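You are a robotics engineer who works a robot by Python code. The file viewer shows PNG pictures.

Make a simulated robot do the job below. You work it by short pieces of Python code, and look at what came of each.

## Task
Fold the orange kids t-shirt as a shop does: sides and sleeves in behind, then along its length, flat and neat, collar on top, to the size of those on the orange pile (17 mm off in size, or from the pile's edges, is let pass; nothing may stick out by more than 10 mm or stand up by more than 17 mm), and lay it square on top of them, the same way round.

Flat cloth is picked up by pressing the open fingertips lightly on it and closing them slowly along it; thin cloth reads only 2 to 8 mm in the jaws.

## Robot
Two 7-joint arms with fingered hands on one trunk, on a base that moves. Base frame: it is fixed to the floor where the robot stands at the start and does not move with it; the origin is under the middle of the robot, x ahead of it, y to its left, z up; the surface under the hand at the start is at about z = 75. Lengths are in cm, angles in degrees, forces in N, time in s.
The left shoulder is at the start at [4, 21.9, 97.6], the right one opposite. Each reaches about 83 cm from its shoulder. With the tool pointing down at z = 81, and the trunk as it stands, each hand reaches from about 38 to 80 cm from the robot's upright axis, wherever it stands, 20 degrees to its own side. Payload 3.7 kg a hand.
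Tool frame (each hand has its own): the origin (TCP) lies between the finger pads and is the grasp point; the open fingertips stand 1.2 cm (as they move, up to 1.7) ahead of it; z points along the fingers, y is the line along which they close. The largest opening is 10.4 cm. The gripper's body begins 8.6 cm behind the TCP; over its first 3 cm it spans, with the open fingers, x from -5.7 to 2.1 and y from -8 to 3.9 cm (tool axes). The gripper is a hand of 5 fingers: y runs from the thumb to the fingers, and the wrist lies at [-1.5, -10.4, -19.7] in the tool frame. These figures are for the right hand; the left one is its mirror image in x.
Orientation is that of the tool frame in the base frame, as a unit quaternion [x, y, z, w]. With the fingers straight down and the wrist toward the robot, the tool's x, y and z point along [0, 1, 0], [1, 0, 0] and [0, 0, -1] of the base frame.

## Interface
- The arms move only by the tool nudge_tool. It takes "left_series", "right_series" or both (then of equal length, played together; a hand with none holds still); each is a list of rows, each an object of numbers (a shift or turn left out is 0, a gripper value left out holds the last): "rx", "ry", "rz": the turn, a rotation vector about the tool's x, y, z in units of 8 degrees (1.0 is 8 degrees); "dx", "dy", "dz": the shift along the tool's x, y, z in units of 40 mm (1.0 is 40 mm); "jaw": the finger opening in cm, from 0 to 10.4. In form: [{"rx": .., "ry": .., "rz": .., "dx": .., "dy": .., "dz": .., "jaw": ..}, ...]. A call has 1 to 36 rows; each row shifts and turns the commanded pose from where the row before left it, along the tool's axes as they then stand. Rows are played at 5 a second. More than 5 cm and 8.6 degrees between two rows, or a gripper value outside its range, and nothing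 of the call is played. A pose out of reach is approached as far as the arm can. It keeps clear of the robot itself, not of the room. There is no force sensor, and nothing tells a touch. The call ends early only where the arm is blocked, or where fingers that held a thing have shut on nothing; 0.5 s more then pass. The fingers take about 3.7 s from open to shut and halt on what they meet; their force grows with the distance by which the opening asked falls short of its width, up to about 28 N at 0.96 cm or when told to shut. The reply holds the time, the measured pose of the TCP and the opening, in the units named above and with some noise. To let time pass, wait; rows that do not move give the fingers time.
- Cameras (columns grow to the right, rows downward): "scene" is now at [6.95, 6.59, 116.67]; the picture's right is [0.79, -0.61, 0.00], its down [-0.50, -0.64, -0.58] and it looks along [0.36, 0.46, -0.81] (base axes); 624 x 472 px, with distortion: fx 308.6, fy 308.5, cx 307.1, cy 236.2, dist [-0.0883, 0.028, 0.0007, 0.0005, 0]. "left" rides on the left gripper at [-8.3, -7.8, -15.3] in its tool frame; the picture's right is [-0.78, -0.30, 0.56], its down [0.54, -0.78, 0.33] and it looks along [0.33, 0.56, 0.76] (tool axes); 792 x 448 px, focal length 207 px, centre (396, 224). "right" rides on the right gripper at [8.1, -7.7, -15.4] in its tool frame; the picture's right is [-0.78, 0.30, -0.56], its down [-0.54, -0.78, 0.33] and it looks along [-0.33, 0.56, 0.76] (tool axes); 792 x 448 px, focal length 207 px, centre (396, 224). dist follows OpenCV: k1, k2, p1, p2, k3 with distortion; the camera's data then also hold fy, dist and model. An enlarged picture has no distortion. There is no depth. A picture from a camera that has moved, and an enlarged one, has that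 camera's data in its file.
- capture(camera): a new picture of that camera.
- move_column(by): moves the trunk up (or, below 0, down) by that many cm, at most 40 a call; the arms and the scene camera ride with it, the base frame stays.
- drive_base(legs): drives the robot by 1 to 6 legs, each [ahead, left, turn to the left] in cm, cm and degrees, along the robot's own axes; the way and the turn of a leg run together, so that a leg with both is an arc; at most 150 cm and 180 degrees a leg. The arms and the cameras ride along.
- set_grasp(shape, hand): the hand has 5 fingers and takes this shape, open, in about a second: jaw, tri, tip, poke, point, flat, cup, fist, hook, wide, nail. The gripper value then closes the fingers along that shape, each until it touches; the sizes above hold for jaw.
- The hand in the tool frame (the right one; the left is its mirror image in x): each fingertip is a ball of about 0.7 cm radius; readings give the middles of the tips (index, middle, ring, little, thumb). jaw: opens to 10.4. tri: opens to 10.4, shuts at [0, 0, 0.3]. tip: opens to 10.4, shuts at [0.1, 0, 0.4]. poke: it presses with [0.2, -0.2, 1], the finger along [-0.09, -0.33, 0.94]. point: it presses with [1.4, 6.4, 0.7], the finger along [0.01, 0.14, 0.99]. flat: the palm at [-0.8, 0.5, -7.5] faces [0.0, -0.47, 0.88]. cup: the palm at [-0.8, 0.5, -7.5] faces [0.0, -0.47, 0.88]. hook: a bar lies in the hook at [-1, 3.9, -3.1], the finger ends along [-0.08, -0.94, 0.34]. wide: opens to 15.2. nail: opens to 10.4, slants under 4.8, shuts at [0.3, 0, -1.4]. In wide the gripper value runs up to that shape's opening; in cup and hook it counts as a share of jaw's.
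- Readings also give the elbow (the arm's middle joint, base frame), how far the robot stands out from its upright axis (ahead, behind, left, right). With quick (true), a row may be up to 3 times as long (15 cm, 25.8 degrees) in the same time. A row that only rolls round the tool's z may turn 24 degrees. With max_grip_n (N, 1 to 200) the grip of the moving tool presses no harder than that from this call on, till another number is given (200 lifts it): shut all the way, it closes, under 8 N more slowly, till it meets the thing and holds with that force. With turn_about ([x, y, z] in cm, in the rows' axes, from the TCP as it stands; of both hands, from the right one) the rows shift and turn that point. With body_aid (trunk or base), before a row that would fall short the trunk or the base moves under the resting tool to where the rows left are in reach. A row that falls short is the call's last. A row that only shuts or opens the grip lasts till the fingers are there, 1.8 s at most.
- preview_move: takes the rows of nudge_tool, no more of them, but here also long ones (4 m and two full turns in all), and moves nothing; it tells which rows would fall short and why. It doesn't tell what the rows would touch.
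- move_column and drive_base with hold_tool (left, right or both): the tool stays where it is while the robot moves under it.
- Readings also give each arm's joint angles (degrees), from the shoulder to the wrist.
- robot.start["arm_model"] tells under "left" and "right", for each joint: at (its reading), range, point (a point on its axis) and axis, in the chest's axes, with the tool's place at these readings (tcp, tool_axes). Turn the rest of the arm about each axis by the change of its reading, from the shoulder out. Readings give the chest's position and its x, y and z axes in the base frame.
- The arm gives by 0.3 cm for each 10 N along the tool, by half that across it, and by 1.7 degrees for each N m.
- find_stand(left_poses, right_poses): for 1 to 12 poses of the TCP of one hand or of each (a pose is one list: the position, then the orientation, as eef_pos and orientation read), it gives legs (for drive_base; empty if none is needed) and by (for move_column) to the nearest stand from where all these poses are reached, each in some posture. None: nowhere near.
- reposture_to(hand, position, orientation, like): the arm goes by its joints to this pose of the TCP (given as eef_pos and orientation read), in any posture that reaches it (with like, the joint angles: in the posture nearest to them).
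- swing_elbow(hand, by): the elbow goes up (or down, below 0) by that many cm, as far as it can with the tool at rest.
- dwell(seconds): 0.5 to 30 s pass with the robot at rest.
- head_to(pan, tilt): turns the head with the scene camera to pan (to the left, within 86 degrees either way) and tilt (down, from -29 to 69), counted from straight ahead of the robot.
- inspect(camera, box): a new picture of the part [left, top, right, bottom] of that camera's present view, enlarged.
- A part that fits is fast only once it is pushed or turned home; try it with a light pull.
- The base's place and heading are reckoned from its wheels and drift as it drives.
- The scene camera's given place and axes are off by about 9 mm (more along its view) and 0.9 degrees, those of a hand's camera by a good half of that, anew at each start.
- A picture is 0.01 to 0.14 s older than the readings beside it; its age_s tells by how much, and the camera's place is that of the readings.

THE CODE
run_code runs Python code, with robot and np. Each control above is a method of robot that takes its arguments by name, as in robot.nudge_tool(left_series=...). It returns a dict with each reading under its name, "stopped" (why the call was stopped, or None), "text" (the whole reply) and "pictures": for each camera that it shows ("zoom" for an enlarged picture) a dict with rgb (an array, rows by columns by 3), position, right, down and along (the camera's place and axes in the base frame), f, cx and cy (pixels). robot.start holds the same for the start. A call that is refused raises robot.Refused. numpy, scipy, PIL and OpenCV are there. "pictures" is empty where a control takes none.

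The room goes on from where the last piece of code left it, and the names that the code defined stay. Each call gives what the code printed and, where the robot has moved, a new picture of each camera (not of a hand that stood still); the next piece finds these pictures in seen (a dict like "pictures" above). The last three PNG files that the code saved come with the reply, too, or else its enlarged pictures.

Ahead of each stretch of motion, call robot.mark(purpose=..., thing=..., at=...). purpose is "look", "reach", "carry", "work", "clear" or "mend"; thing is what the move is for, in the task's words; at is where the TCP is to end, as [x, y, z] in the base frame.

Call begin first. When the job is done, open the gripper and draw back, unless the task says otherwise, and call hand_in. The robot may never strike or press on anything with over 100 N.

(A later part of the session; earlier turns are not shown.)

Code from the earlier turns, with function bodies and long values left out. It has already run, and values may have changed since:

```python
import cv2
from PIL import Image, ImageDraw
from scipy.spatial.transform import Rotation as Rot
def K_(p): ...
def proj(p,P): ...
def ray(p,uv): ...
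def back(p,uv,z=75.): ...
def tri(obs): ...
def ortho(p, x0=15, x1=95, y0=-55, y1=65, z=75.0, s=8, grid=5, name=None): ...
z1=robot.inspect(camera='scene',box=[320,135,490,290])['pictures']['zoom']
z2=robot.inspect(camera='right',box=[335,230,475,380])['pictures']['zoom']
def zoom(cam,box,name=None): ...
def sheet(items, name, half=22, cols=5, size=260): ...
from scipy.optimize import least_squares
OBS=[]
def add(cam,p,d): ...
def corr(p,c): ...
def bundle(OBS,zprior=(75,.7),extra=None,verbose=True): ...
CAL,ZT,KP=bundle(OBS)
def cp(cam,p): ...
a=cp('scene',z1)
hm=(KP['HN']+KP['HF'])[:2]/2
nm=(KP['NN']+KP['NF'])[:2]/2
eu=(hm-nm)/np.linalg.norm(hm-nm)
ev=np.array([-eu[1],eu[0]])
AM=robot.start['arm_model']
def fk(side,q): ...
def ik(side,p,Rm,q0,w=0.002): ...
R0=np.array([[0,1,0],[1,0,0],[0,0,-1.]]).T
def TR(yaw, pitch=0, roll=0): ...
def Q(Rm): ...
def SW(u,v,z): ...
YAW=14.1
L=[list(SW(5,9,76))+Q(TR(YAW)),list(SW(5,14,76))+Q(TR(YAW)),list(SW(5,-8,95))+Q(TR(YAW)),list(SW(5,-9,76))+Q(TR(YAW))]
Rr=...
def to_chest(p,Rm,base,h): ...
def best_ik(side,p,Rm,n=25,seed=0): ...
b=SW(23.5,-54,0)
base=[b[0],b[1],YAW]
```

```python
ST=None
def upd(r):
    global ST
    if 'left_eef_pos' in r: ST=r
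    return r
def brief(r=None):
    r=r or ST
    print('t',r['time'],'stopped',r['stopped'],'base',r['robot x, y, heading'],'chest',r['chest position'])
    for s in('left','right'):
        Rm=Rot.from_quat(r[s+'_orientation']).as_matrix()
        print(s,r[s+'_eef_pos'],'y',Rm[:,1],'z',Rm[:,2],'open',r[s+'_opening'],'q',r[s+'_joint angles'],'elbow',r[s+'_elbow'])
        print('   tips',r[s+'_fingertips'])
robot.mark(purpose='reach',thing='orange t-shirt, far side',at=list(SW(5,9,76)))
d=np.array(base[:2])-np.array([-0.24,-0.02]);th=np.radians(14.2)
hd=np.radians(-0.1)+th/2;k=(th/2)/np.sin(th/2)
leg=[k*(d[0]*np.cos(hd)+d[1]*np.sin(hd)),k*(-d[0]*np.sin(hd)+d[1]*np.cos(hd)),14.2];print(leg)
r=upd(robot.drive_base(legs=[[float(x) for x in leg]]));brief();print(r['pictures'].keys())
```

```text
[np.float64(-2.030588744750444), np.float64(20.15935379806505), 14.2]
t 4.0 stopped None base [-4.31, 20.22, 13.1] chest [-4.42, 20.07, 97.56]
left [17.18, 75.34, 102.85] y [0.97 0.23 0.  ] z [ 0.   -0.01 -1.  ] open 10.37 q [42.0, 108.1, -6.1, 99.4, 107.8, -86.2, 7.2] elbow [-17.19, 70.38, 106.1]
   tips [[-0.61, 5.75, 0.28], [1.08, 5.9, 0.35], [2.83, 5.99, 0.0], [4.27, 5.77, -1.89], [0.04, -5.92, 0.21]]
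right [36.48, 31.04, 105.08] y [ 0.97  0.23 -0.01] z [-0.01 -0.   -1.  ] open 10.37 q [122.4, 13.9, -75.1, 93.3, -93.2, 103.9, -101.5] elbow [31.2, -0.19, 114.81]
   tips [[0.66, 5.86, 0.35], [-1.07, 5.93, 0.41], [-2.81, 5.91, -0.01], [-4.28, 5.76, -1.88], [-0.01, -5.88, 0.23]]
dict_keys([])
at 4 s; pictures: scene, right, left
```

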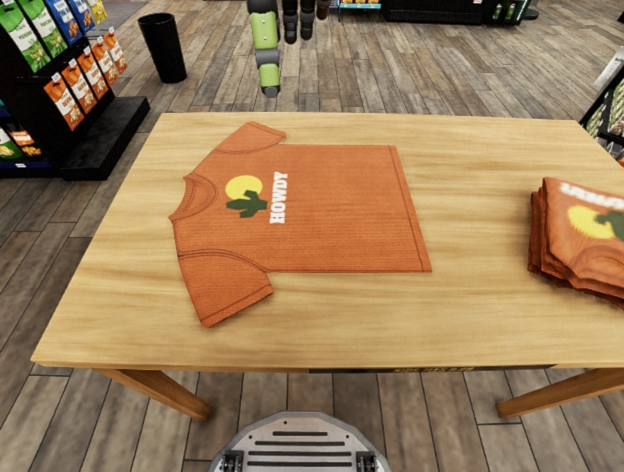

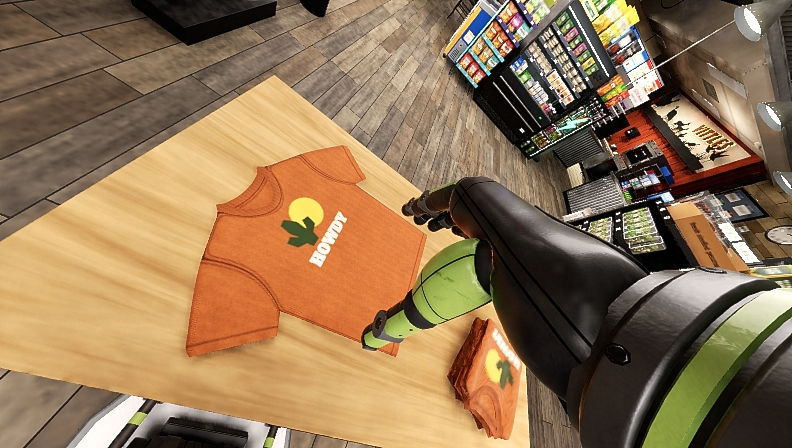

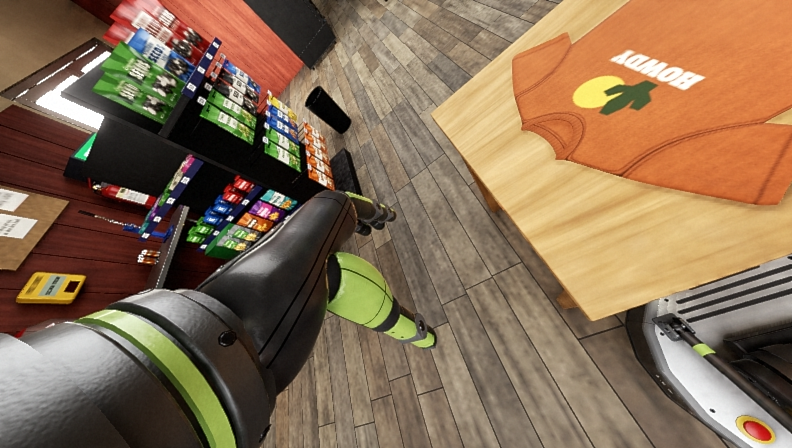

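```python
V2=dict(seen);CUR=dict(seen)
def predsheet(cam,keys,name,half=10,cols=5):
    it=[]
    for k in keys:
        uv=proj(cp(cam,CUR[cam]),KP[k]);it.append((k,cam,int(round(uv[0])),int(round(uv[1]))))
    sheet(it,name,half=half,cols=cols)
predsheet('scene',['HN','HF','AN','AF','CN','TN','CF','TF','NN','NF','T2','T3','T4'],'k1.png')
predsheet('right',['HN','HF','AN','AF','CN','TN','CF','TF','NN','NF','T3'],'k2.png')
predsheet('left',['AF','TN','CF','TF','NN','NF','T3','T4'],'k3.png')
```

```text
Traceback (most recent call last):
  File "code11", line 10, in <module>
    predsheet('left',['AF','TN','CF','TF','NN','NF','T3','T4'],'k3.png')
    ~~~~~~~~~^^^^^^^^^^^^^^^^^^^^^^^^^^^^^^^^^^^^^^^^^^^^^^^^^^^^^^^^^^^
  File "code11", line 7, in predsheet
    sheet(it,name,half=half,cols=cols)
    ~~~~~^^^^^^^^^^^^^^^^^^^^^^^^^^^^^
  File "code5", line 7, in sheet
    z=zoom(cam,[u-half*1.6,v-half*1.6,u+half*1.6,v+half*1.6]); base=CUR[cam]
  File "code4", line 3, in zoom
    z=robot.inspect(camera=cam,box=[int(b) for b in box])['pictures']['zoom']
      ~~~~~~~~~~~~~^^^^^^^^^^^^^^^^^^^^^^^^^^^^^^^^^^^^^^
Refused: 793 is not a number from 0 to 792
at 4 s; pictures: k1.png, k2.png
```

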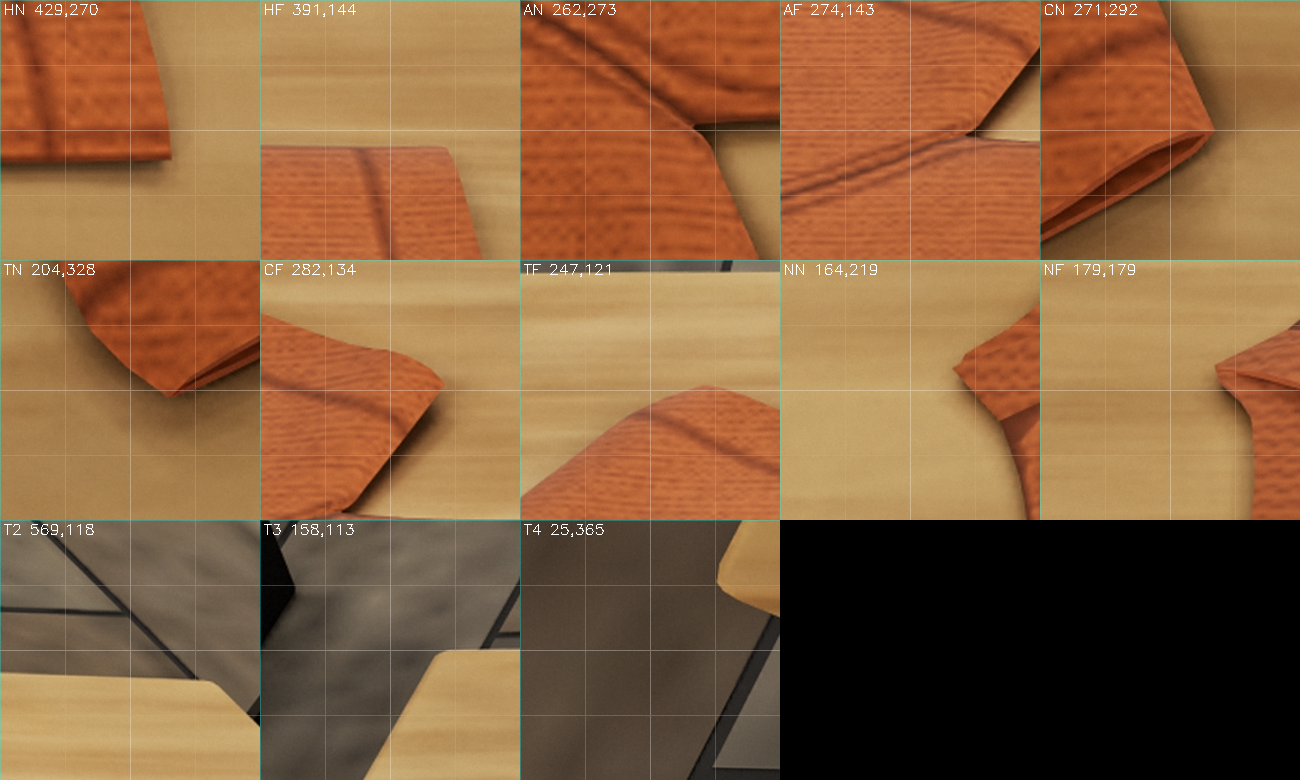

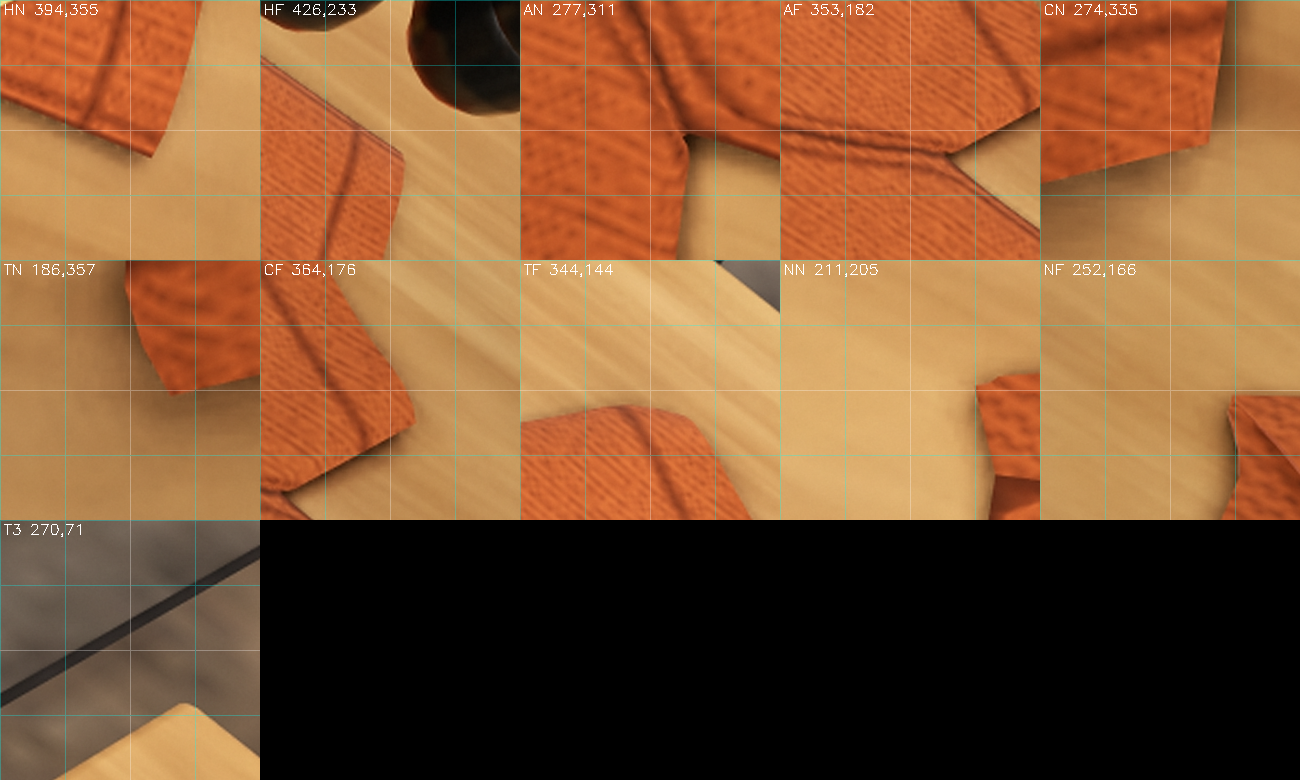

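```python
def zoom(cam,box,name=None):
    W,H=(624,472) if cam=='scene' else (792,448)
    box=[int(np.clip(box[0],0,W)),int(np.clip(box[1],0,H)),int(np.clip(box[2],0,W)),int(np.clip(box[3],0,H))]
    z=robot.inspect(camera=cam,box=box)['pictures']['zoom']
    if name: Image.fromarray(z['rgb']).save(name)
    return z
predsheet('left',['AF','TN','CF','TF','NN','NF','T3','T4'],'k3.png')
```

```text
at 4 s; pictures: k3.png
```

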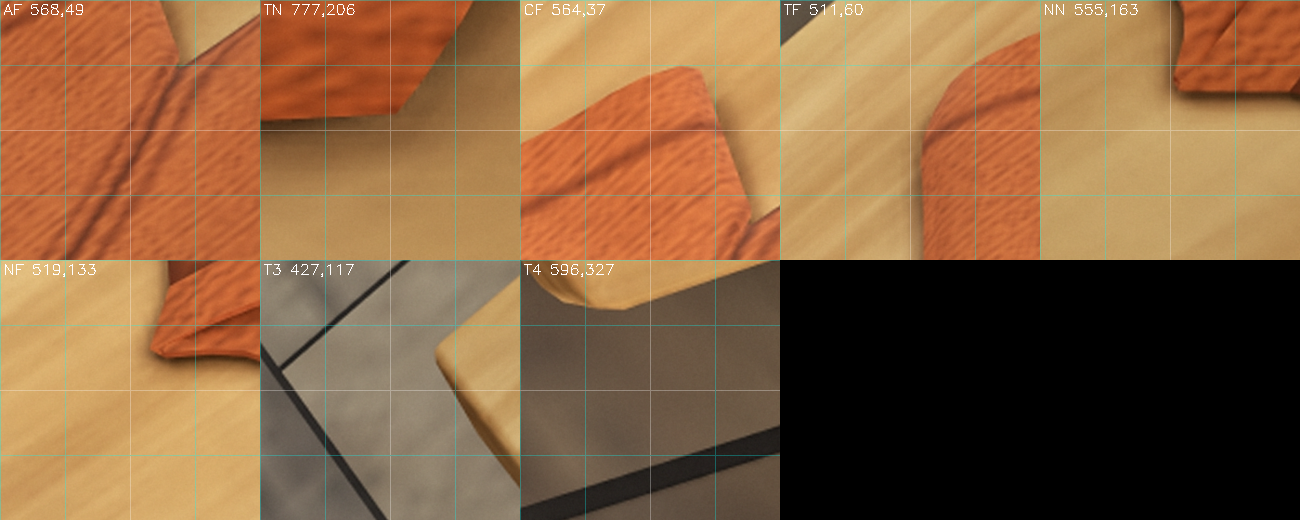

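```python
OB=[(c,p,k,uv,0) for c,p,k,uv in OBS]
def addt(cam,p,stand,d):
    for k,(u,v,x,y) in d.items(): OB.append((cam,p,k,np.array([u+(x-130)/13,v+(y-130)/13]),stand))
addt('scene',V2['scene'],1,dict(HN=(429,270,171,159),HF=(391,144,187,148),AN=(262,273,174,126),AF=(274,143,188,134),CN=(271,292,174,131),TN=(204,328,169,137),CF=(282,134,185,125),TF=(247,121,185,125),NN=(164,219,173,109),NF=(179,179,175,108),T2=(569,118,214,161),T3=(158,113,179,131),T4=(25,365,195,60)))
addt('right',V2['right'],1,dict(HN=(394,355,152,157),HF=(426,233,145,157),AN=(277,311,165,135),AF=(353,182,167,154),CN=(274,335,169,143),TN=(186,357,173,135),CF=(364,176,155,163),TF=(344,144,172,157),NN=(211,205,196,127),NF=(252,166,190,138),T3=(270,71,186,181)))
addt('left',V2['left'],1,dict(AF=(568,49,182,66),TN=(777,206,139,112),CF=(564,37,178,68),TF=(511,60,172,78),NN=(555,163,136,88),NF=(519,133,152,90),T3=(427,117,174,90)))
def drift(X,d):
    c,s=np.cos(np.radians(d[2])),np.sin(np.radians(d[2]))
    return np.array([c*X[0]-s*X[1]+d[0],s*X[0]+c*X[1]+d[1],X[2]])
def bundle2(OB,cur,zprior=(75,.7),extra=None):
    names=sorted({o[2] for o in OB});cams=['scene','left','right'];sts=sorted({o[4] for o in OB}-{cur});n0=19+3*len(sts)
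    X0=[KP[n] if n in KP else back([o for o in OB if o[2]==n][0][1],[[o for o in OB if o[2]==n][0][3]],75.3)[0] for n in names]
    def un(x):
        D={s:x[19+3*i:22+3*i] for i,s in enumerate(sts)};D[cur]=np.zeros(3)
        return {c:x[6*i:6*i+6] for i,c in enumerate(cams)},x[18],dict(zip(names,x[n0:].reshape(-1,3))),D
    def res(x):
        C,zt,X,D=un(x);r=[];cache={}
        for cam,p,k,uv,st in OB:
            if id(p) not in cache: cache[id(p)]=corr(p,C[cam])
            r+=list((proj(cache[id(p)],drift(X[k],D[st]))-uv)/.5)
        r+=list(C['scene']/[.6,.6,1.2,.7,.7,.7])+list(C['left']/[.4,.4,.6,.45,.45,.45])+list(C['right']/[.4,.4,.6,.45,.45,.45])
        r.append((zt-zprior[0])/zprior[1])
        for s in sts: r+=list(D[s]/[.6,.6,.8])
        for k in names:
            if k[0]=='T' and k[1].isdigit(): r.append((X[k][2]-zt)/.1)
            elif k in('HN','HF','AN','AF','NN','NF'): r.append((X[k][2]-zt-.3)/.2)
            elif k in('CN','CF','TN','TF'): r.append((X[k][2]-zt-.6)/.4)
        if extra: r+=extra(C,zt,X)
        return np.array(r)
    s=least_squares(res,np.r_[CAL['scene'],CAL['left'],CAL['right'],ZT,np.zeros(3*len(sts)),np.ravel(X0)],loss='soft_l1')
    C,zt,X,D=un(s.x);sd=np.sqrt(np.diag(np.linalg.inv(s.jac.T@s.jac)))
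    print('cost',s.cost,len(s.fun),'zt',zt,sd[18]);print(C,D)
    return C,zt,X,D
CAL,ZT,KP,DR=bundle2(OB,1)
def setframe():
    global nm,eu,ev,YAW
    hm=(KP['HN']+KP['HF'])[:2]/2; nm=(KP['NN']+KP['NF'])[:2]/2
    eu=(hm-nm)/np.linalg.norm(hm-nm); ev=np.array([-eu[1],eu[0]]);YAW=float(np.degrees(np.arctan2(ev[1],ev[0])))
    print(nm,YAW)
    for k in KP: print(k,UV(KP[k]),end=' ')
def UV(P):
    P=np.asarray(P,float);return np.stack([(P[...,:2]-nm)@eu,(P[...,:2]-nm)@ev,P[...,2]],-1)
setframe()
from scipy.spatial.transform import Slerp
def pose(s,r=None):
    r=r or ST;return np.array(r[s+'_eef_pos'],float),Rot.from_quat(r[s+'_orientation']).as_matrix()
def mkrows(start,poses,jaws=None):
    p,Rm=start;rows=[]
    for i,(p2,R2) in enumerate(poses):
        d=Rm.T@(p2-p)/4;w=np.degrees(Rot.from_matrix(Rm.T@R2).as_rotvec())/8
        row=dict(dx=d[0],dy=d[1],dz=d[2],rx=w[0],ry=w[1],rz=w[2]);row={k:round(float(v),5) for k,v in row.items()}
        if jaws is not None and jaws[i] is not None: row['jaw']=round(float(jaws[i]),3)
        rows.append(row);p,Rm=p2,R2
    return rows
def ease(n):
    t=np.arange(1,n+1)/n;return .35*t+.65*(t*t*(3-2*t))
def line(a,b,n,ts=None,via=None):
    sl=Slerp([0,1],Rot.from_matrix([a[1],b[1]]));ts=ease(n) if ts is None else ts
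    out=[]
    for t in ts:
        t=min(float(t),1.)
        p=a[0]+(b[0]-a[0])*t if via is None else (1-t)**2*a[0]+2*t*(1-t)*via+t*t*b[0]
        out.append((p,sl(t).as_matrix()))
    return out
gl=(SW(5,9,82),TR(YAW));gr=(SW(41.8,9,82),TR(YAW))
Ls=mkrows(pose('left'),line(pose('left'),gl,18));Rs=mkrows(pose('right'),line(pose('right'),gr,18))
pv=robot.preview_move(left_series=Ls,right_series=Rs);print();print(pv)
```

```text
cost 19.06232455927256 170 zt 75.08237437350583 0.5469483860447054
{'scene': array([ 1.24, -1.17,  1.86,  0.07,  0.15, -0.45]), 'left': array([-0.27, -0.64, -0.37, -0.85, -0.14, -0.06]), 'right': array([-0.46,  0.3 ,  0.86,  0.41,  0.28,  0.25])} {0: array([0.23, 0.06, 0.8 ]), 1: array([0., 0., 0.])}
[42.56 55.38] 13.310263168066513
AF [18.65 16.67 75.41] AN [ 18.66 -16.67  75.34] CF [20.23 20.15 75.65] CN [ 20.28 -20.12  75.61] HF [44.68 16.46 75.42] HN [ 44.74 -16.46  75.37] NF [ 0.    5.37 75.34] NN [-0.   -5.37 75.35] T1 [ 96.57 -30.46  75.12] T2 [96.57 30.76 75.08] T3 [-12.27  30.6   75.09] T4 [-12.17 -30.72  75.08] TF [11.4  25.86 75.49] TN [ 11.34 -25.78  75.42] 
{'stopped': None, 'text': 'every row is in reach\nleft fingertips at the last pose, as now bent (base frame): [[58.3, 53.3, 81.8], [58.0, 55.0, 81.7], [57.7, 56.6, 82.1], [57.0, 58.0, 84.0], [46.7, 51.2, 81.9]]\nright fingertips at the last pose, as now bent (base frame): [[66.4, 18.6, 81.8], [66.9, 17.0, 81.7], [67.3, 15.3, 82.1], [67.5, 13.8, 84.0], [55.2, 15.3, 81.9]]', 'every row is in reach': '', 'left fingertips at the last pose, as now bent (base frame)': [[58.3, 53.3, 81.8], [58.0, 55.0, 81.7], [57.7, 56.6, 82.1], [57.0, 58.0, 84.0], [46.7, 51.2, 81.9]], 'right fingertips at the last pose, as now bent (base frame)': [[66.4, 18.6, 81.8], [66.9, 17.0, 81.7], [67.3, 15.3, 82.1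], [67.5, 13.8, 84.0], [55.2, 15.3, 81.9]], 'pictures': {}}
at 4 s; pictures: scene
```

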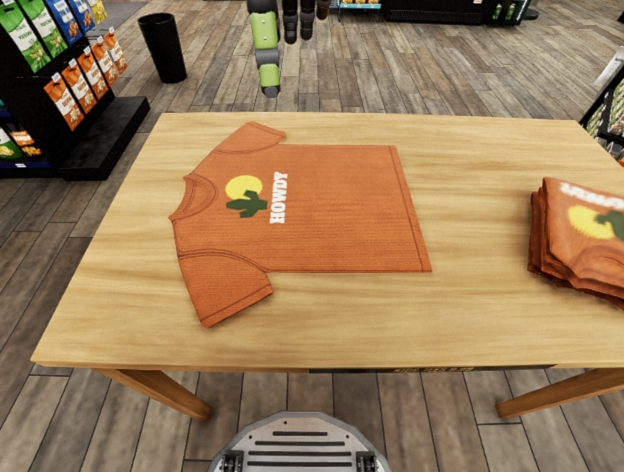

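```python
def chain(start,keys,ns):
    out=[];a=start
    for k,n in zip(keys,ns): out+=line(a,k,n,ts=np.arange(1,n+1)/n);a=k
    return out
def keys_(u): return [(SW(u,9,80),TR(YAW)),(SW(u,9,76.5),TR(YAW)),(SW(u,-8,95),TR(YAW)),(SW(u,15,77.5),TR(YAW,20))]
pv=robot.preview_move(left_series=mkrows(pose('left'),chain(pose('left'),keys_(5),[14,1,8,8])),right_series=mkrows(pose('right'),chain(pose('right'),keys_(41.8),[14,1,8,8])))
print(pv['text'][:400])
CMD={}
def go(L=None,R=None,jl=None,jr=None,show=True,**kw):
    args={}
    if L is not None: args['left_series']=mkrows(CMD.get('left') or pose('left'),L,jl)
    if R is not None: args['right_series']=mkrows(CMD.get('right') or pose('right'),R,jr)
    r=upd(robot.nudge_tool(**args,**kw))
    if L is not None: CMD['left']=L[-1]
    if R is not None: CMD['right']=R[-1]
    if r['stopped']: print('STOPPED',r['stopped'],r['text'][:500]);CMD.clear()
    if show: brief()
    for s in CMD:
        p,Rm=pose(s);print(s,'uvz',UV(p),'err',p-CMD[s][0],np.degrees(Rot.from_matrix(Rm@CMD[s][1].T).as_rotvec()),'open',r[s+'_opening'])
    return r
if pv['text'].startswith('every'):
    gl=(SW(5,9,80),TR(YAW));gr=(SW(41.8,9,80),TR(YAW));n=18
    j=list(np.linspace(10.4,4.4,n-1)[1:])+[4.4,4.4]
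    robot.mark(purpose='reach',thing='orange t-shirt, far fold line at shoulder and hem',at=list(SW(5,9,76.8)))
    go(line(pose('left'),gl,n,via=SW(2,6,92)),line(pose('right'),gr,n,via=SW(40,6,92)),j,j)
```

```text
left hand would fall short: row 14, 15, 31 (row 14: joint 1, 2 at its end (1 is at the shoulder); short by 0.5 cm and 0.0 degrees; another posture of the arm reaches the last pose; with body_aid the robot looks for a place from which the rows are in reach)
left fingertips at the last pose, as now bent (base frame): [[63.9, 54.6, 79.2], [63.6, 56.3, 79.2], [63.2, 58.0, 79.6], [62.0, 59.2, 81.3], [5
at 4 s; pictures: scene
```

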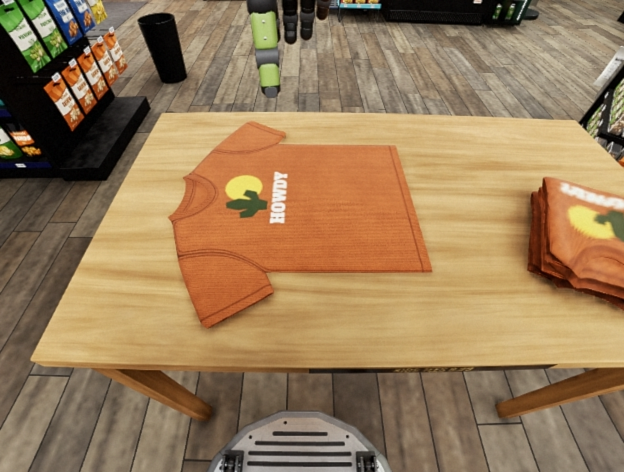

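```python
def chestT(r=None):
    r=r or ST;return np.array(r['chest position']),np.array(r['chest axes']).T
def ikw(side,p,Rm,q0,w=.002):
    c,A=chestT();return ik(side,A.T@(p-c),A.T@Rm,np.array(q0,float),w)
def fkw(side,q):
    c,A=chestT();p,Rm,pts=fk(side,q);return A@p+c,A@Rm,[A@x+c for x in pts]
hov=SW(4,7,86)
qa=np.array(ST['left_joint angles'])
for q0 in([95,40,88,88,113,-72,124],[80,35,75,85,125,-60,130]):
    qb,e=ikw('left',hov,TR(YAW),q0);print(qb,e)
    for t in np.linspace(0,1,7):
        p,Rm,pts=fkw('left',qa+(qb-qa)*t);print(UV(p),Rm[:,2],UV(pts[3]))
```

```text
[ 70.3   29.65 -41.64  86.91  42.53 -95.57  33.66] 0.0011903631362262304
[-25.02 -20.09 103.01] [ 0. -0. -1.] [-28.38 -54.7  106.12]
[-25.81 -15.71  97.53] [ 0.01 -0.09 -1.  ] [-29.78 -50.09 100.66]
[-23.96 -10.58  92.39] [-0.01 -0.15 -0.99] [-29.45 -44.58  95.95]
[-19.63  -5.2   88.32] [-0.03 -0.17 -0.99] [-27.41 -38.58  92.34]
[-13.21  -0.13  85.77] [-0.05 -0.15 -0.99] [-23.77 -32.59  90.05]
[-5.17  4.09 84.99] [-0.04 -0.09 -0.99] [-18.74 -27.13  89.13]
[ 4.  7. 86.] [ 0.  0. -1.] [-12.6  -22.68  89.5 ]
[ 64.07 -23.    27.61  86.84 147.94 101.29 155.75] 0.00198333629448892
[-25.02 -20.09 103.01] [ 0. -0. -1.] [-28.38 -54.7  106.12]
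[-14.73  -8.74 114.23] [ 0.61 -0.61 -0.52] [-29.79 -46.82  97.59]
[-16.39  -8.65 129.24] [ 0.43 -0.74  0.51] [-26.79 -38.15  90.31]
[-29.7   -9.3  131.13] [-0.16  0.    0.99] [-19.81 -30.09  85.29]
[-37.14  -1.95 115.86] [-0.33  0.86  0.39] [ -9.81 -24.07  83.05]
[-24.09   7.86  95.96] [-0.04  0.81 -0.59] [  1.83 -21.3   83.55]
[ 4.  7. 86.] [ 0.  0. -1.] [ 13.48 -22.47  86.29]
at 4 s; pictures: none, as the robot has not moved
```

```python
hov=SW(5,8,85)
for q0 in([90,38,-80,87,105,-75,115],[80,36,-65,87,75,-85,80],[75,33,-52,87,58,-90,55]):
    qb,e=ikw('left',hov,TR(YAW),q0);print(qb,e)
    for t in np.linspace(0,1,7):
        p,Rm,pts=fkw('left',qa+(qb-qa)*t);print(UV(p),Rm[:,2],UV(pts[3]))
```

```text
[102.61  38.25 -96.3   84.37  71.76 -67.48  51.02] 0.0007136658386210487
[-25.02 -20.09 103.01] [ 0. -0. -1.] [-28.38 -54.7  106.12]
[-24.81 -15.18  96.6 ] [ 0.04 -0.19 -0.98] [-29.75 -50.82 100.84]
[-21.1   -9.32  91.09] [ 0.04 -0.32 -0.95] [-29.62 -45.38  97.16]
[-14.82  -3.6   87.22] [ 0.   -0.36 -0.93] [-28.02 -39.16  95.56]
[-7.42  1.2  85.03] [-0.04 -0.32 -0.95] [-25.11 -33.03  96.2 ]
[-0.42  4.92 84.3 ] [-0.05 -0.2  -0.98] [-21.06 -27.82  98.87]
[ 5.  8. 85.] [ 0.  0. -1.] [-16.14 -24.18 103.1 ]
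[ 88.2   37.26 -73.87  84.37  60.51 -78.76  45.81] 0.0004057614580423893
[-25.02 -20.09 103.01] [ 0. -0. -1.] [-28.38 -54.7  106.12]
[-25.41 -15.51  97.03] [ 0.02 -0.15 -0.99] [-29.74 -50.68 100.94]
[-22.73 -10.04  91.61] [ 0.02 -0.25 -0.97] [-29.61 -45.39  96.93]
[-17.49  -4.41  87.53] [-0.01 -0.29 -0.96] [-28.01 -39.39  94.51]
[-10.54   0.69  85.1 ] [-0.04 -0.26 -0.97] [-25.04 -33.3   93.84]
[-2.78  4.85 84.3 ] [-0.05 -0.16 -0.99] [-20.88 -27.76  94.87]
[ 5.  8. 85.] [ 0.  0. -1.] [-15.74 -23.33  97.34]
[ 78.4   33.66 -57.79  84.37  51.43 -86.58  40.49] 0.0001895100012329418
[-25.02 -20.09 103.01] [ 0. -0. -1.] [-28.38 -54.7  106.12]
[-25.71 -15.57  97.24] [ 0.02 -0.12 -0.99] [-29.76 -50.39 100.82]
[-23.52 -10.22  91.86] [ 0.   -0.2  -0.98] [-29.54 -44.99  96.47]
[-18.76  -4.64  87.65] [-0.02 -0.23 -0.97] [-27.74 -38.99  93.43]
[-12.     0.56  85.04] [-0.05 -0.21 -0.98] [-24.45 -32.92  91.88]
[-3.88  4.88 84.18] [-0.05 -0.13 -0.99] [-19.87 -27.33  91.85]
[ 5.  8. 85.] [ 0.  0. -1.] [-14.24 -22.76  93.16]
at 4 s; pictures: none, as the robot has not moved
```

```python
qb,e=ikw('left',hov,TR(YAW),[95,38,-85,84,66,-73,48])
robot.mark(purpose='reach',thing='orange t-shirt, far fold line at shoulder and hem',at=list(SW(5,9,76.8)))
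r=upd(robot.reposture_to(hand='left',position=[float(x) for x in hov],orientation=[float(x) for x in Q(TR(YAW))],like=[float(x) for x in qb]));brief()
V3={'left':robot.capture(camera='left')['pictures']['left']}
pv=robot.preview_move(left_series=mkrows(pose('left'),chain(pose('left'),keys_(5),[14,1,8,8])),right_series=mkrows(pose('right'),chain(pose('right'),keys_(41.8),[14,1,8,8])))
print(pv['text'][:300])
if pv['text'].startswith('every') and not r['stopped']:
    gl=(SW(5,9,80),TR(YAW));gr=(SW(41.8,9,80),TR(YAW));n=15
    j=list(np.linspace(10.4,4.4,n-1)[1:])+[4.4,4.4]
    go(line(pose('left'),gl,n),line(pose('right'),gr,n,via=SW(40,6,92)),j,j)
```

```text
t 7.5 stopped None base [-4.31, 20.22, 13.1] chest [-4.24, 19.99, 97.3]
left [51.49, 52.42, 84.94] y [ 0.97  0.23 -0.  ] z [-0. -0. -1.] open 10.37 q [94.0, 38.1, -82.2, 84.5, 65.2, -75.2, 47.9] elbow [15.81, 65.59, 99.41]
   tips [[-0.61, 5.75, 0.28], [1.08, 5.9, 0.35], [2.83, 5.99, 0.0], [4.27, 5.77, -1.89], [0.04, -5.92, 0.21]]
right [36.56, 31.07, 105.04] y [ 0.97  0.23 -0.01] z [-0.01 -0.   -1.  ] open 10.37 q [123.1, 13.6, -75.4, 92.8, -92.7, 103.8, -101.7] elbow [31.01, -0.09, 114.81]
   tips [[0.66, 5.86, 0.35], [-1.07, 5.93, 0.41], [-2.81, 5.91, -0.01], [-4.28, 5.76, -1.88], [-0.01, -5.88, 0.23]]
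every row is in reach
left fingertips at the last pose, as now bent (base frame): [[63.9, 54.7, 79.3], [63.6, 56.4, 79.2], [63.1, 58.0, 79.7], [61.9, 59.3, 81.3], [53.0, 52.7, 75.4]]
right fingertips at the last pose, as now bent (base frame): [[72.0, 20.0, 79.3], [72.5, 18.3, 79.2], [72.7, 16.6, 79
t 11.6 stopped None base [-4.31, 20.22, 13.1] chest [-4.16, 19.94, 97.58]
left [52.54, 52.5, 80.04] y [0.97 0.23 0.  ] z [ 0.  0. -1.] open 4.37 q [88.5, 37.7, -83.5, 83.6, 60.6, -69.9, 49.5] elbow [16.11, 65.49, 97.2]
   tips [[-0.6, 2.93, 0.41], [1.17, 2.95, 0.32], [2.69, 3.05, 0.06], [4.25, 3.17, -1.25], [-0.04, -3.06, 0.28]]
right [60.81, 16.68, 80.16] y [0.97 0.23 0.  ] z [-0.  0. -1.] open 4.48 q [94.2, 36.9, -92.1, 83.5, -115.2, 66.1, -127.3] elbow [34.3, -11.5, 99.53]
   tips [[0.7, 2.98, 0.46], [-1.01, 2.94, 0.42], [-2.75, 3.05, -0.01], [-4.28, 3.18, -1.19], [-0.01, -3.01, 0.27]]
left uvz [ 5.1   9.05 80.04] err [ 0.07 -0.09  0.04] [ 0.02 -0.16  0.01] open 4.37
right uvz [41.87  8.85 80.16] err [-0.13 -0.1   0.16] [ 0.16  0.02 -0.24] open 4.48
at 12 s; pictures: scene, right, left
```

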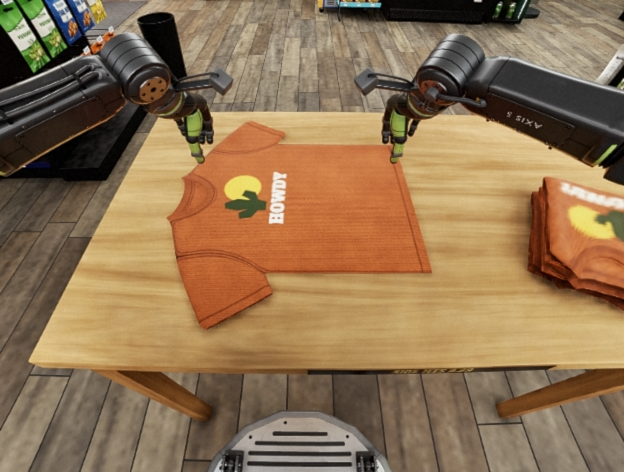

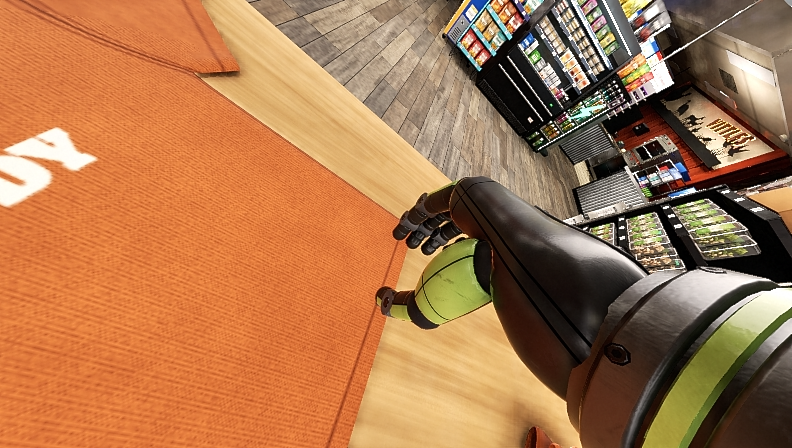

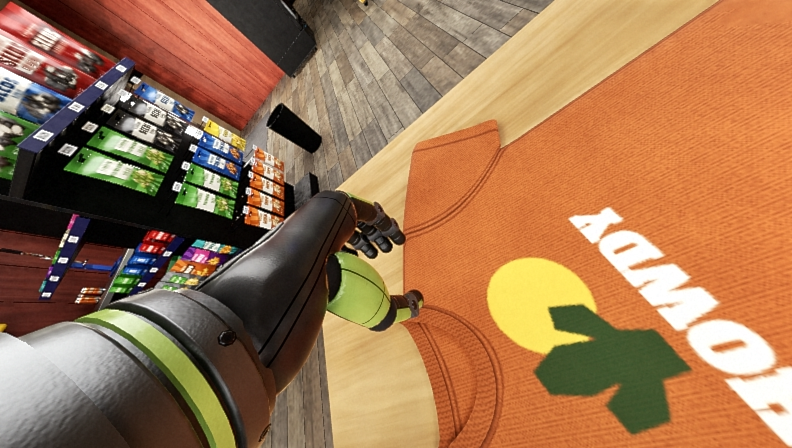

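```python
V4=dict(seen);CUR=dict(seen);ST4=ST
def tipsW(s,r=None):
    p,Rm=pose(s,r);return np.array((r or ST)[s+'_fingertips'])@Rm.T+p
it=[]
for cam,ks in(('right',['AF','CF','HF']),('left',['AF','CF','TF','NF']),('scene',['HN','HF','AN','AF','NN'])):
    for k in ks:
        uv=proj(cp(cam,CUR[cam]),KP[k]);it.append((cam[0]+k,cam,int(round(uv[0])),int(round(uv[1]))))
sheet(it,'k1.png',half=10)
def tipview(cam,sides,name,half=45):
    out=[]
    for s in sides:
        T=tipsW(s);c=proj(cp(cam,robot.capture(camera=cam)['pictures'][cam]),T.mean(0))
        z=zoom(cam,[c[0]-half*1.5,c[1]-half*1.2,c[0]+half*1.5,c[1]+half*1.2]);zc=cp(cam,z);im=z['rgb'].copy()
        for t in T:
            uv=proj(zc,t);rad=.7*zc['f']/((t-zc['position'])@zc['along'])
            cv2.circle(im,(int(uv[0]),int(uv[1])),int(rad),(0,255,255),1)
        out.append(im)
    return out
a_=tipview('left',['left'],'',55)+tipview('right',['right'],'',55)
Image.fromarray(np.vstack(a_)).save('k2.png')
Image.fromarray(np.hstack(tipview('scene',['left','right'],'',28))).save('k3.png')
```

```text
at 12 s; pictures: k1.png, k2.png, k3.png
```

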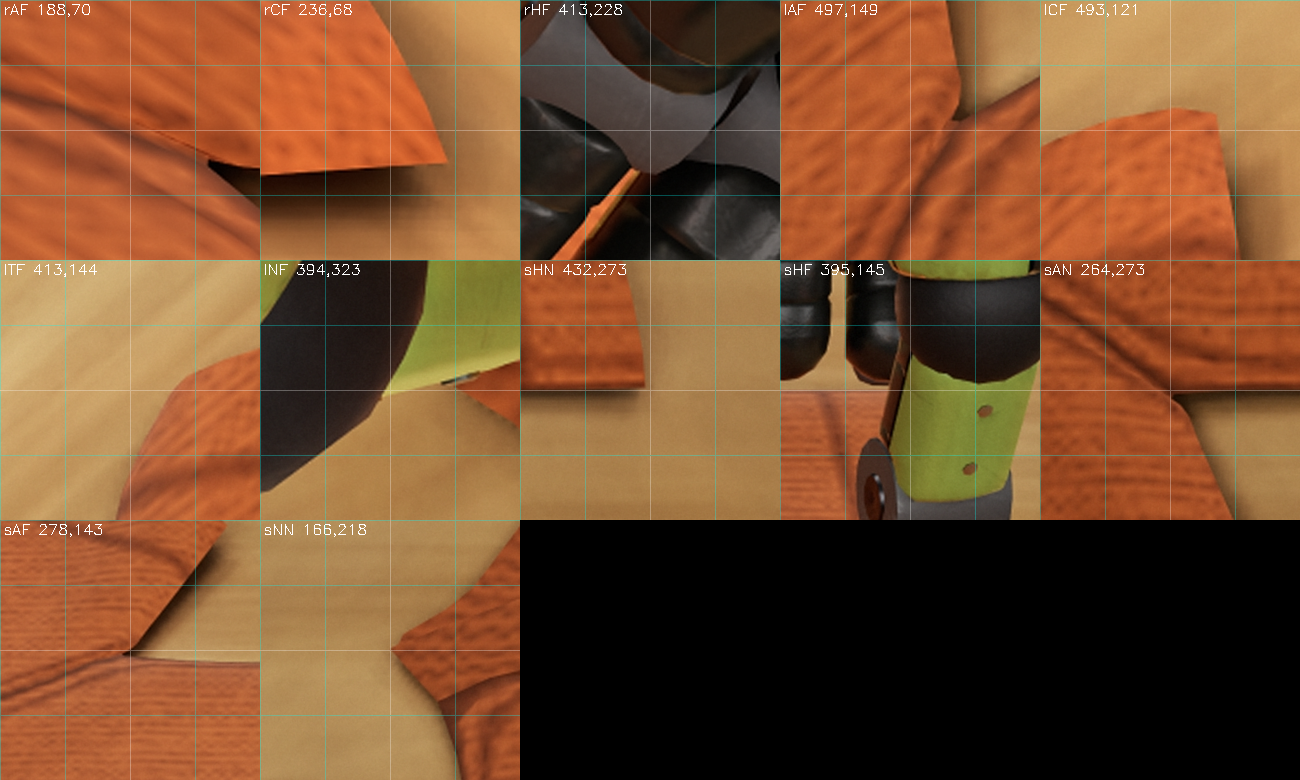

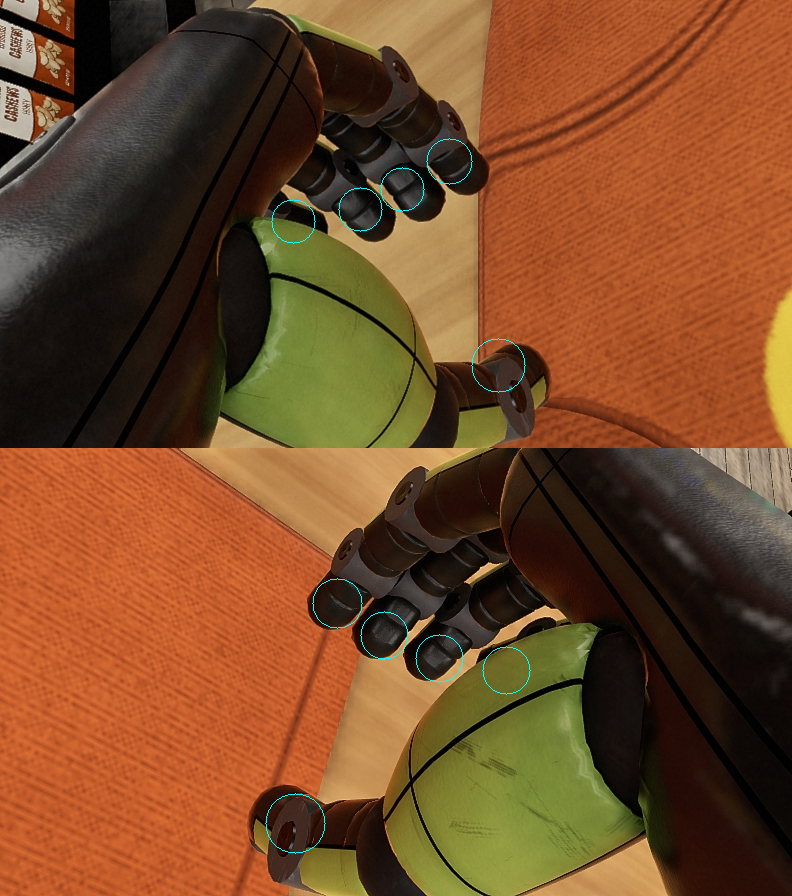

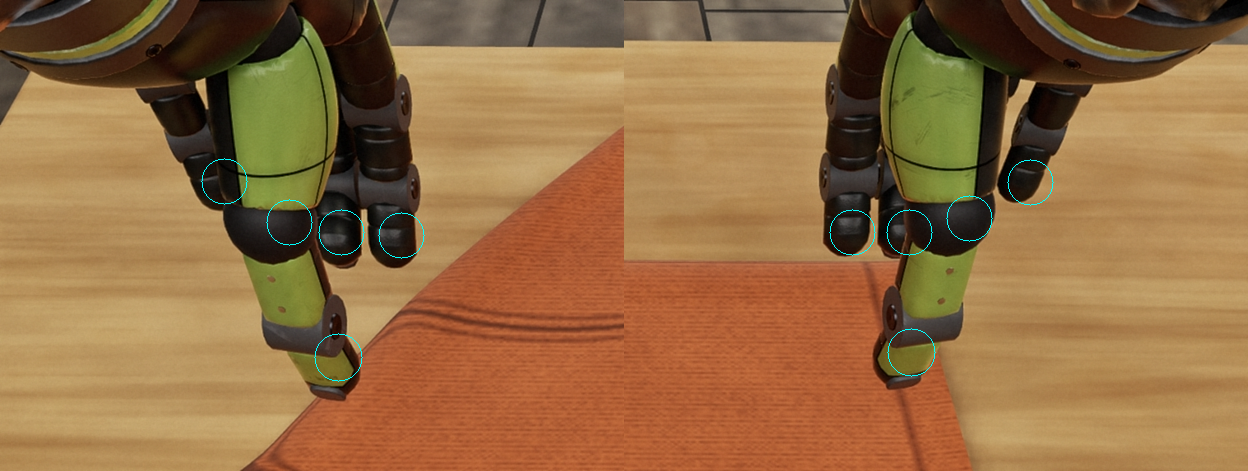

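```python
addt('right',V4['right'],1,dict(AF=(188,70,208,162),CF=(236,68,187,163)))
addt('left',V4['left'],1,dict(AF=(497,149,172,121),CF=(493,121,176,114),TF=(413,144,185,117)))
addt('scene',V4['scene'],1,dict(HN=(432,273,125,127),AN=(264,273,132,137),AF=(278,143,122,134),NN=(166,218,132,129)))
CAL,ZT,KP,DR=bundle2(OB,1);setframe()
def orthoS(p,u0=-8,u1=52,v0=-30,v1=32,z=75.4,s=14,grid=5,name=None,marks=()):
    H=int((v1-v0)*s);W=int((u1-u0)*s)
    V=v1-(np.arange(H)+.5)/s;U=u0+(np.arange(W)+.5)/s
    XY=nm+U[None,:,None]*eu+V[:,None,None]*ev
    P=np.concatenate([XY,np.full((H,W,1),z)],-1)
    uv=proj(p,P).astype(np.float32)
    im=cv2.remap(np.ascontiguousarray(p['rgb']),uv[...,0],uv[...,1],cv2.INTER_CUBIC)
    ov=im.copy()
    us=np.arange(np.ceil(u0/grid)*grid,u1+.01,grid);vs=np.arange(np.ceil(v0/grid)*grid,v1+.01,grid)
    for v in vs: r=int((v1-v)*s);cv2.line(ov,(0,r),(W,r),(0,255,255),1)
    for u in us: c=int((u-u0)*s);cv2.line(ov,(c,0),(c,H),(0,255,255),1)
    im=cv2.addWeighted(ov,.3,im,.7,0)
    for v in vs: cv2.putText(im,'%g'%v,(2,int((v1-v)*s)-2),0,.4,(255,255,255),1)
    for u in us: cv2.putText(im,'%g'%u,(int((u-u0)*s)+2,12),0,.4,(255,255,255),1)
    for m in marks: cv2.circle(im,(int((m[0]-u0)*s),int((v1-m[1])*s)),int(.7*s),(0,0,255),1)
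    if name: Image.fromarray(im).save(name)
    return im
mk=list(UV(tipsW('left')))+list(UV(tipsW('right')))
Image.fromarray(np.hstack([orthoS(cp('left',V4['left']),-4,24,-2,28,s=20,grid=2,marks=mk),orthoS(cp('right',V4['right']),18,48,-2,28,s=20,grid=2,marks=mk)])).save('k1.png')
orthoS(cp('scene',V2['scene']),name='k2.png',marks=mk);
```

```text
cost 23.949925955030896 188 zt 74.94299046125255 0.46248631336753254
{'scene': array([ 1.29, -1.3 ,  1.78,  0.09,  0.34, -0.18]), 'left': array([-0.68, -1.  , -0.25, -0.74, -0.01,  0.2 ]), 'right': array([-0.42,  0.32,  0.86,  0.49,  0.65,  0.57])} {0: array([0.33, 0.21, 0.82]), 1: array([0., 0., 0.])}
[43.08 55.4 ] 12.981296632331034
AF [18.75 16.84 75.26] AN [ 18.79 -16.8   75.21] CF [20.38 20.31 75.5 ] CN [ 20.42 -20.27  75.48] HF [45.01 16.6  75.29] HN [ 45.05 -16.6   75.25] NF [-0.    5.41 75.2 ] NN [ 0.   -5.41 75.21] T1 [ 97.23 -30.71  74.97] T2 [97.28 31.   74.94] T3 [-12.4   30.88  74.95] T4 [-12.25 -30.94  74.94] TF [11.51 26.06 75.36] TN [ 11.44 -25.96  75.33]
at 12 s; pictures: k1.png, k2.png
```

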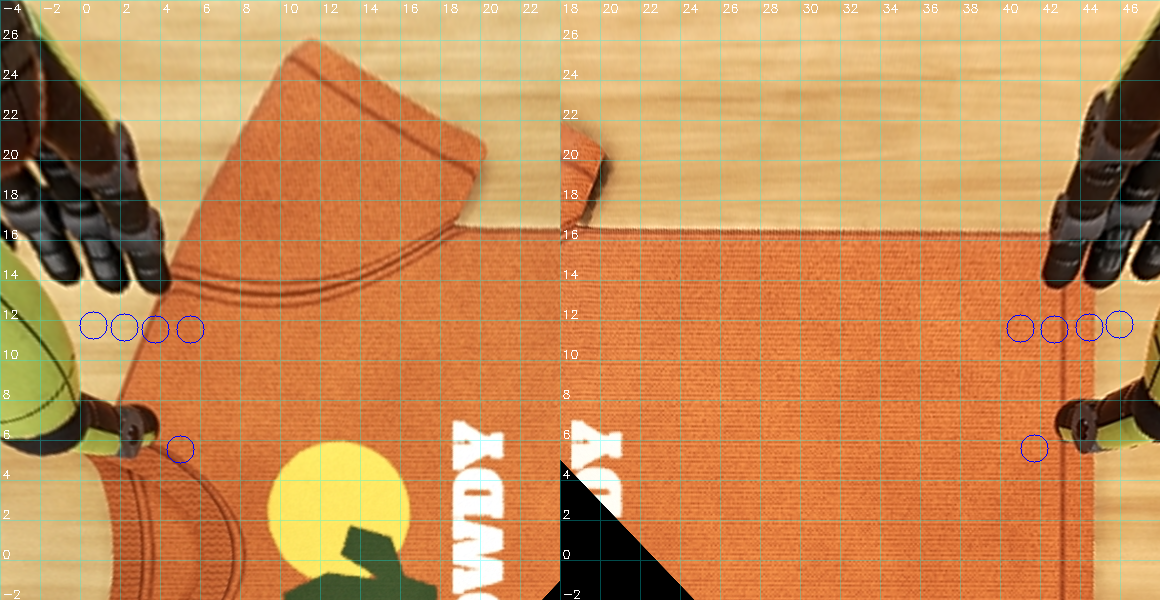

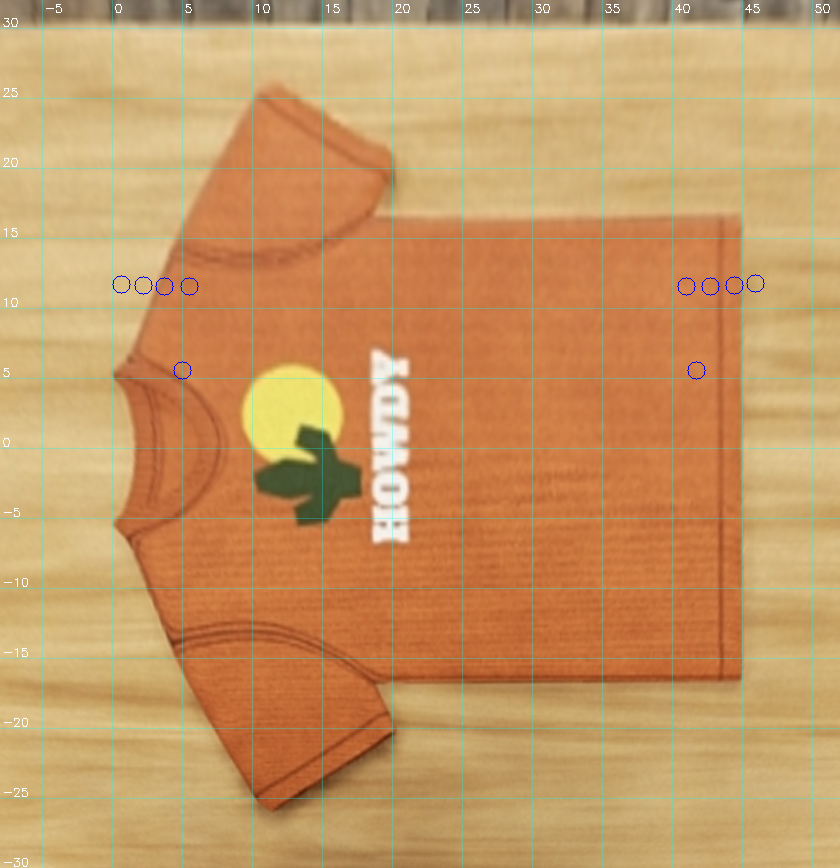

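```python
UL,UR,VF=5.5,41.9,8.9
def tips(s): return np.array(ST[s+'_fingertips'])
ref={s:tips(s) for s in('left','right')}
go(line(CMD['left'],(SW(UL,VF,77.1),TR(YAW)),5),line(CMD['right'],(SW(UR,VF,77.1),TR(YAW)),5),show=False)
for s in ref: print(s,(tips(s)-ref[s]).ravel())
go([(SW(UL,VF,76.7),TR(YAW))],[(SW(UR,VF,76.7),TR(YAW))],show=False)
for s in ref: print(s,(tips(s)-ref[s]).ravel())
print(ST['time'])
```

```text
left uvz [ 5.57  8.92 77.24] err [ 0.03 -0.07  0.14] [ 0.02 -0.16  0.34] open 4.37
right uvz [42.08  8.79 77.24] err [-0.06 -0.2   0.14] [0.16 0.02 0.09] open 4.48
left [0. 0. 0. 0. 0. 0. 0. 0. 0. 0. 0. 0. 0. 0. 0.]
right [0. 0. 0. 0. 0. 0. 0. 0. 0. 0. 0. 0. 0. 0. 0.]
left uvz [ 5.57  8.92 76.81] err [ 0.03 -0.07  0.11] [ 0.02 -0.16  0.34] open 4.37
right uvz [42.09  8.78 76.82] err [-0.07 -0.21  0.12] [ 0.07  0.09 -0.07] open 4.48
left [0. 0. 0. 0. 0. 0. 0. 0. 0. 0. 0. 0. 0. 0. 0.]
right [0. 0. 0. 0. 0. 0. 0. 0. 0. 0. 0. 0. 0. 0. 0.]
14.1
at 14 s; pictures: scene, right, left
```

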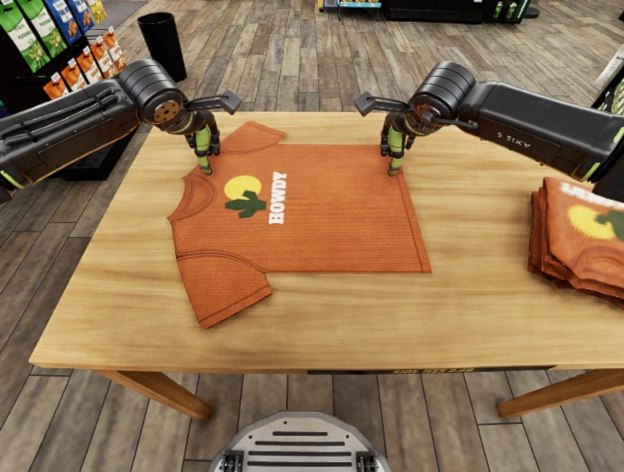

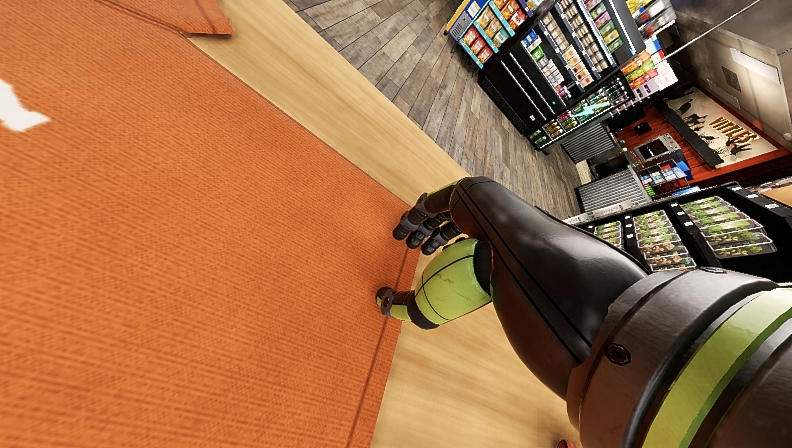

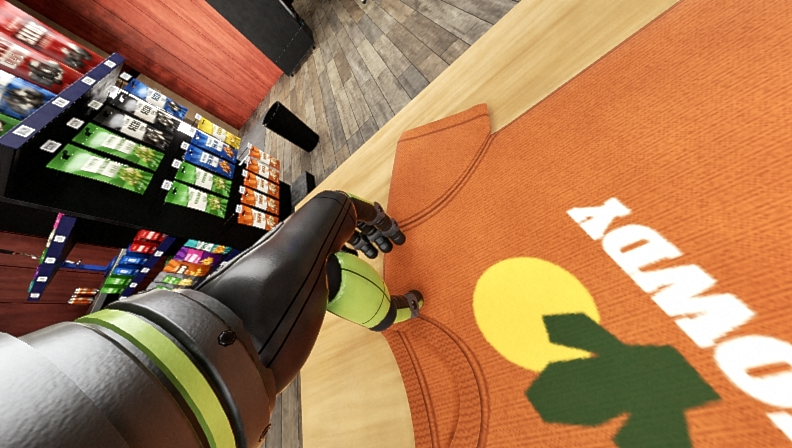

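```python
ZC={'left':76.7,'right':76.7};done={'left':False,'right':False};US={'left':UL,'right':UR}
for i in range(4):
    a={}
    for s in ZC:
        if not done[s]: ZC[s]-=.25;a[s]=[(SW(US[s],VF,ZC[s]),TR(YAW))]
    if not a: break
    go(a.get('left'),a.get('right'),show=False)
    for s in ZC:
        d=tips(s)-ref[s];e=pose(s)[0][2]-ZC[s];print(s,ZC[s],round(e,2),d.ravel())
        if np.abs(d).max()>.035 or e>.24: done[s]=True
print(ST['time'])
```

```text
left uvz [ 5.58  8.86 76.58] err [-0.02 -0.09  0.13] [ 0.02 -0.16  0.34] open 4.37
right uvz [41.99  8.77 76.58] err [-0.1  -0.12  0.13] [ 0.07  0.09 -0.07] open 4.48
left 76.45 0.13 [0. 0. 0. 0. 0. 0. 0. 0. 0. 0. 0. 0. 0. 0. 0.]
right 76.45 0.13 [0. 0. 0. 0. 0. 0. 0. 0. 0. 0. 0. 0. 0. 0. 0.]
left uvz [ 5.55  8.91 76.3 ] err [ 0.02 -0.05  0.1 ] [ 0.02 -0.16  0.34] open 4.4
right uvz [41.96  8.77 76.36] err [-0.11 -0.09  0.16] [0.07 0.09 0.09] open 4.48
left 76.2 0.1 [0. 0. 0. 0. 0. 0. 0. 0. 0. 0. 0. 0. 0. 0. 0.]
right 76.2 0.16 [0. 0. 0. 0. 0. 0. 0. 0. 0. 0. 0. 0. 0. 0. 0.]
left uvz [ 5.57  8.89 76.24] err [ 0.   -0.07  0.29] [ 0.04 -0.32  0.34] open 4.4
right uvz [41.98  8.75 76.29] err [-0.12 -0.11  0.34] [0.16 0.02 0.09] open 4.48
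left 75.95 0.29 [0. 0. 0. 0. 0. 0. 0. 0. 0. 0. 0. 0. 0. 0. 0.]
right 75.95 0.34 [0. 0. 0. 0. 0. 0. 0. 0. 0. 0. 0. 0. 0. 0. 0.]
15.6
at 16 s; pictures: scene, right, left
```

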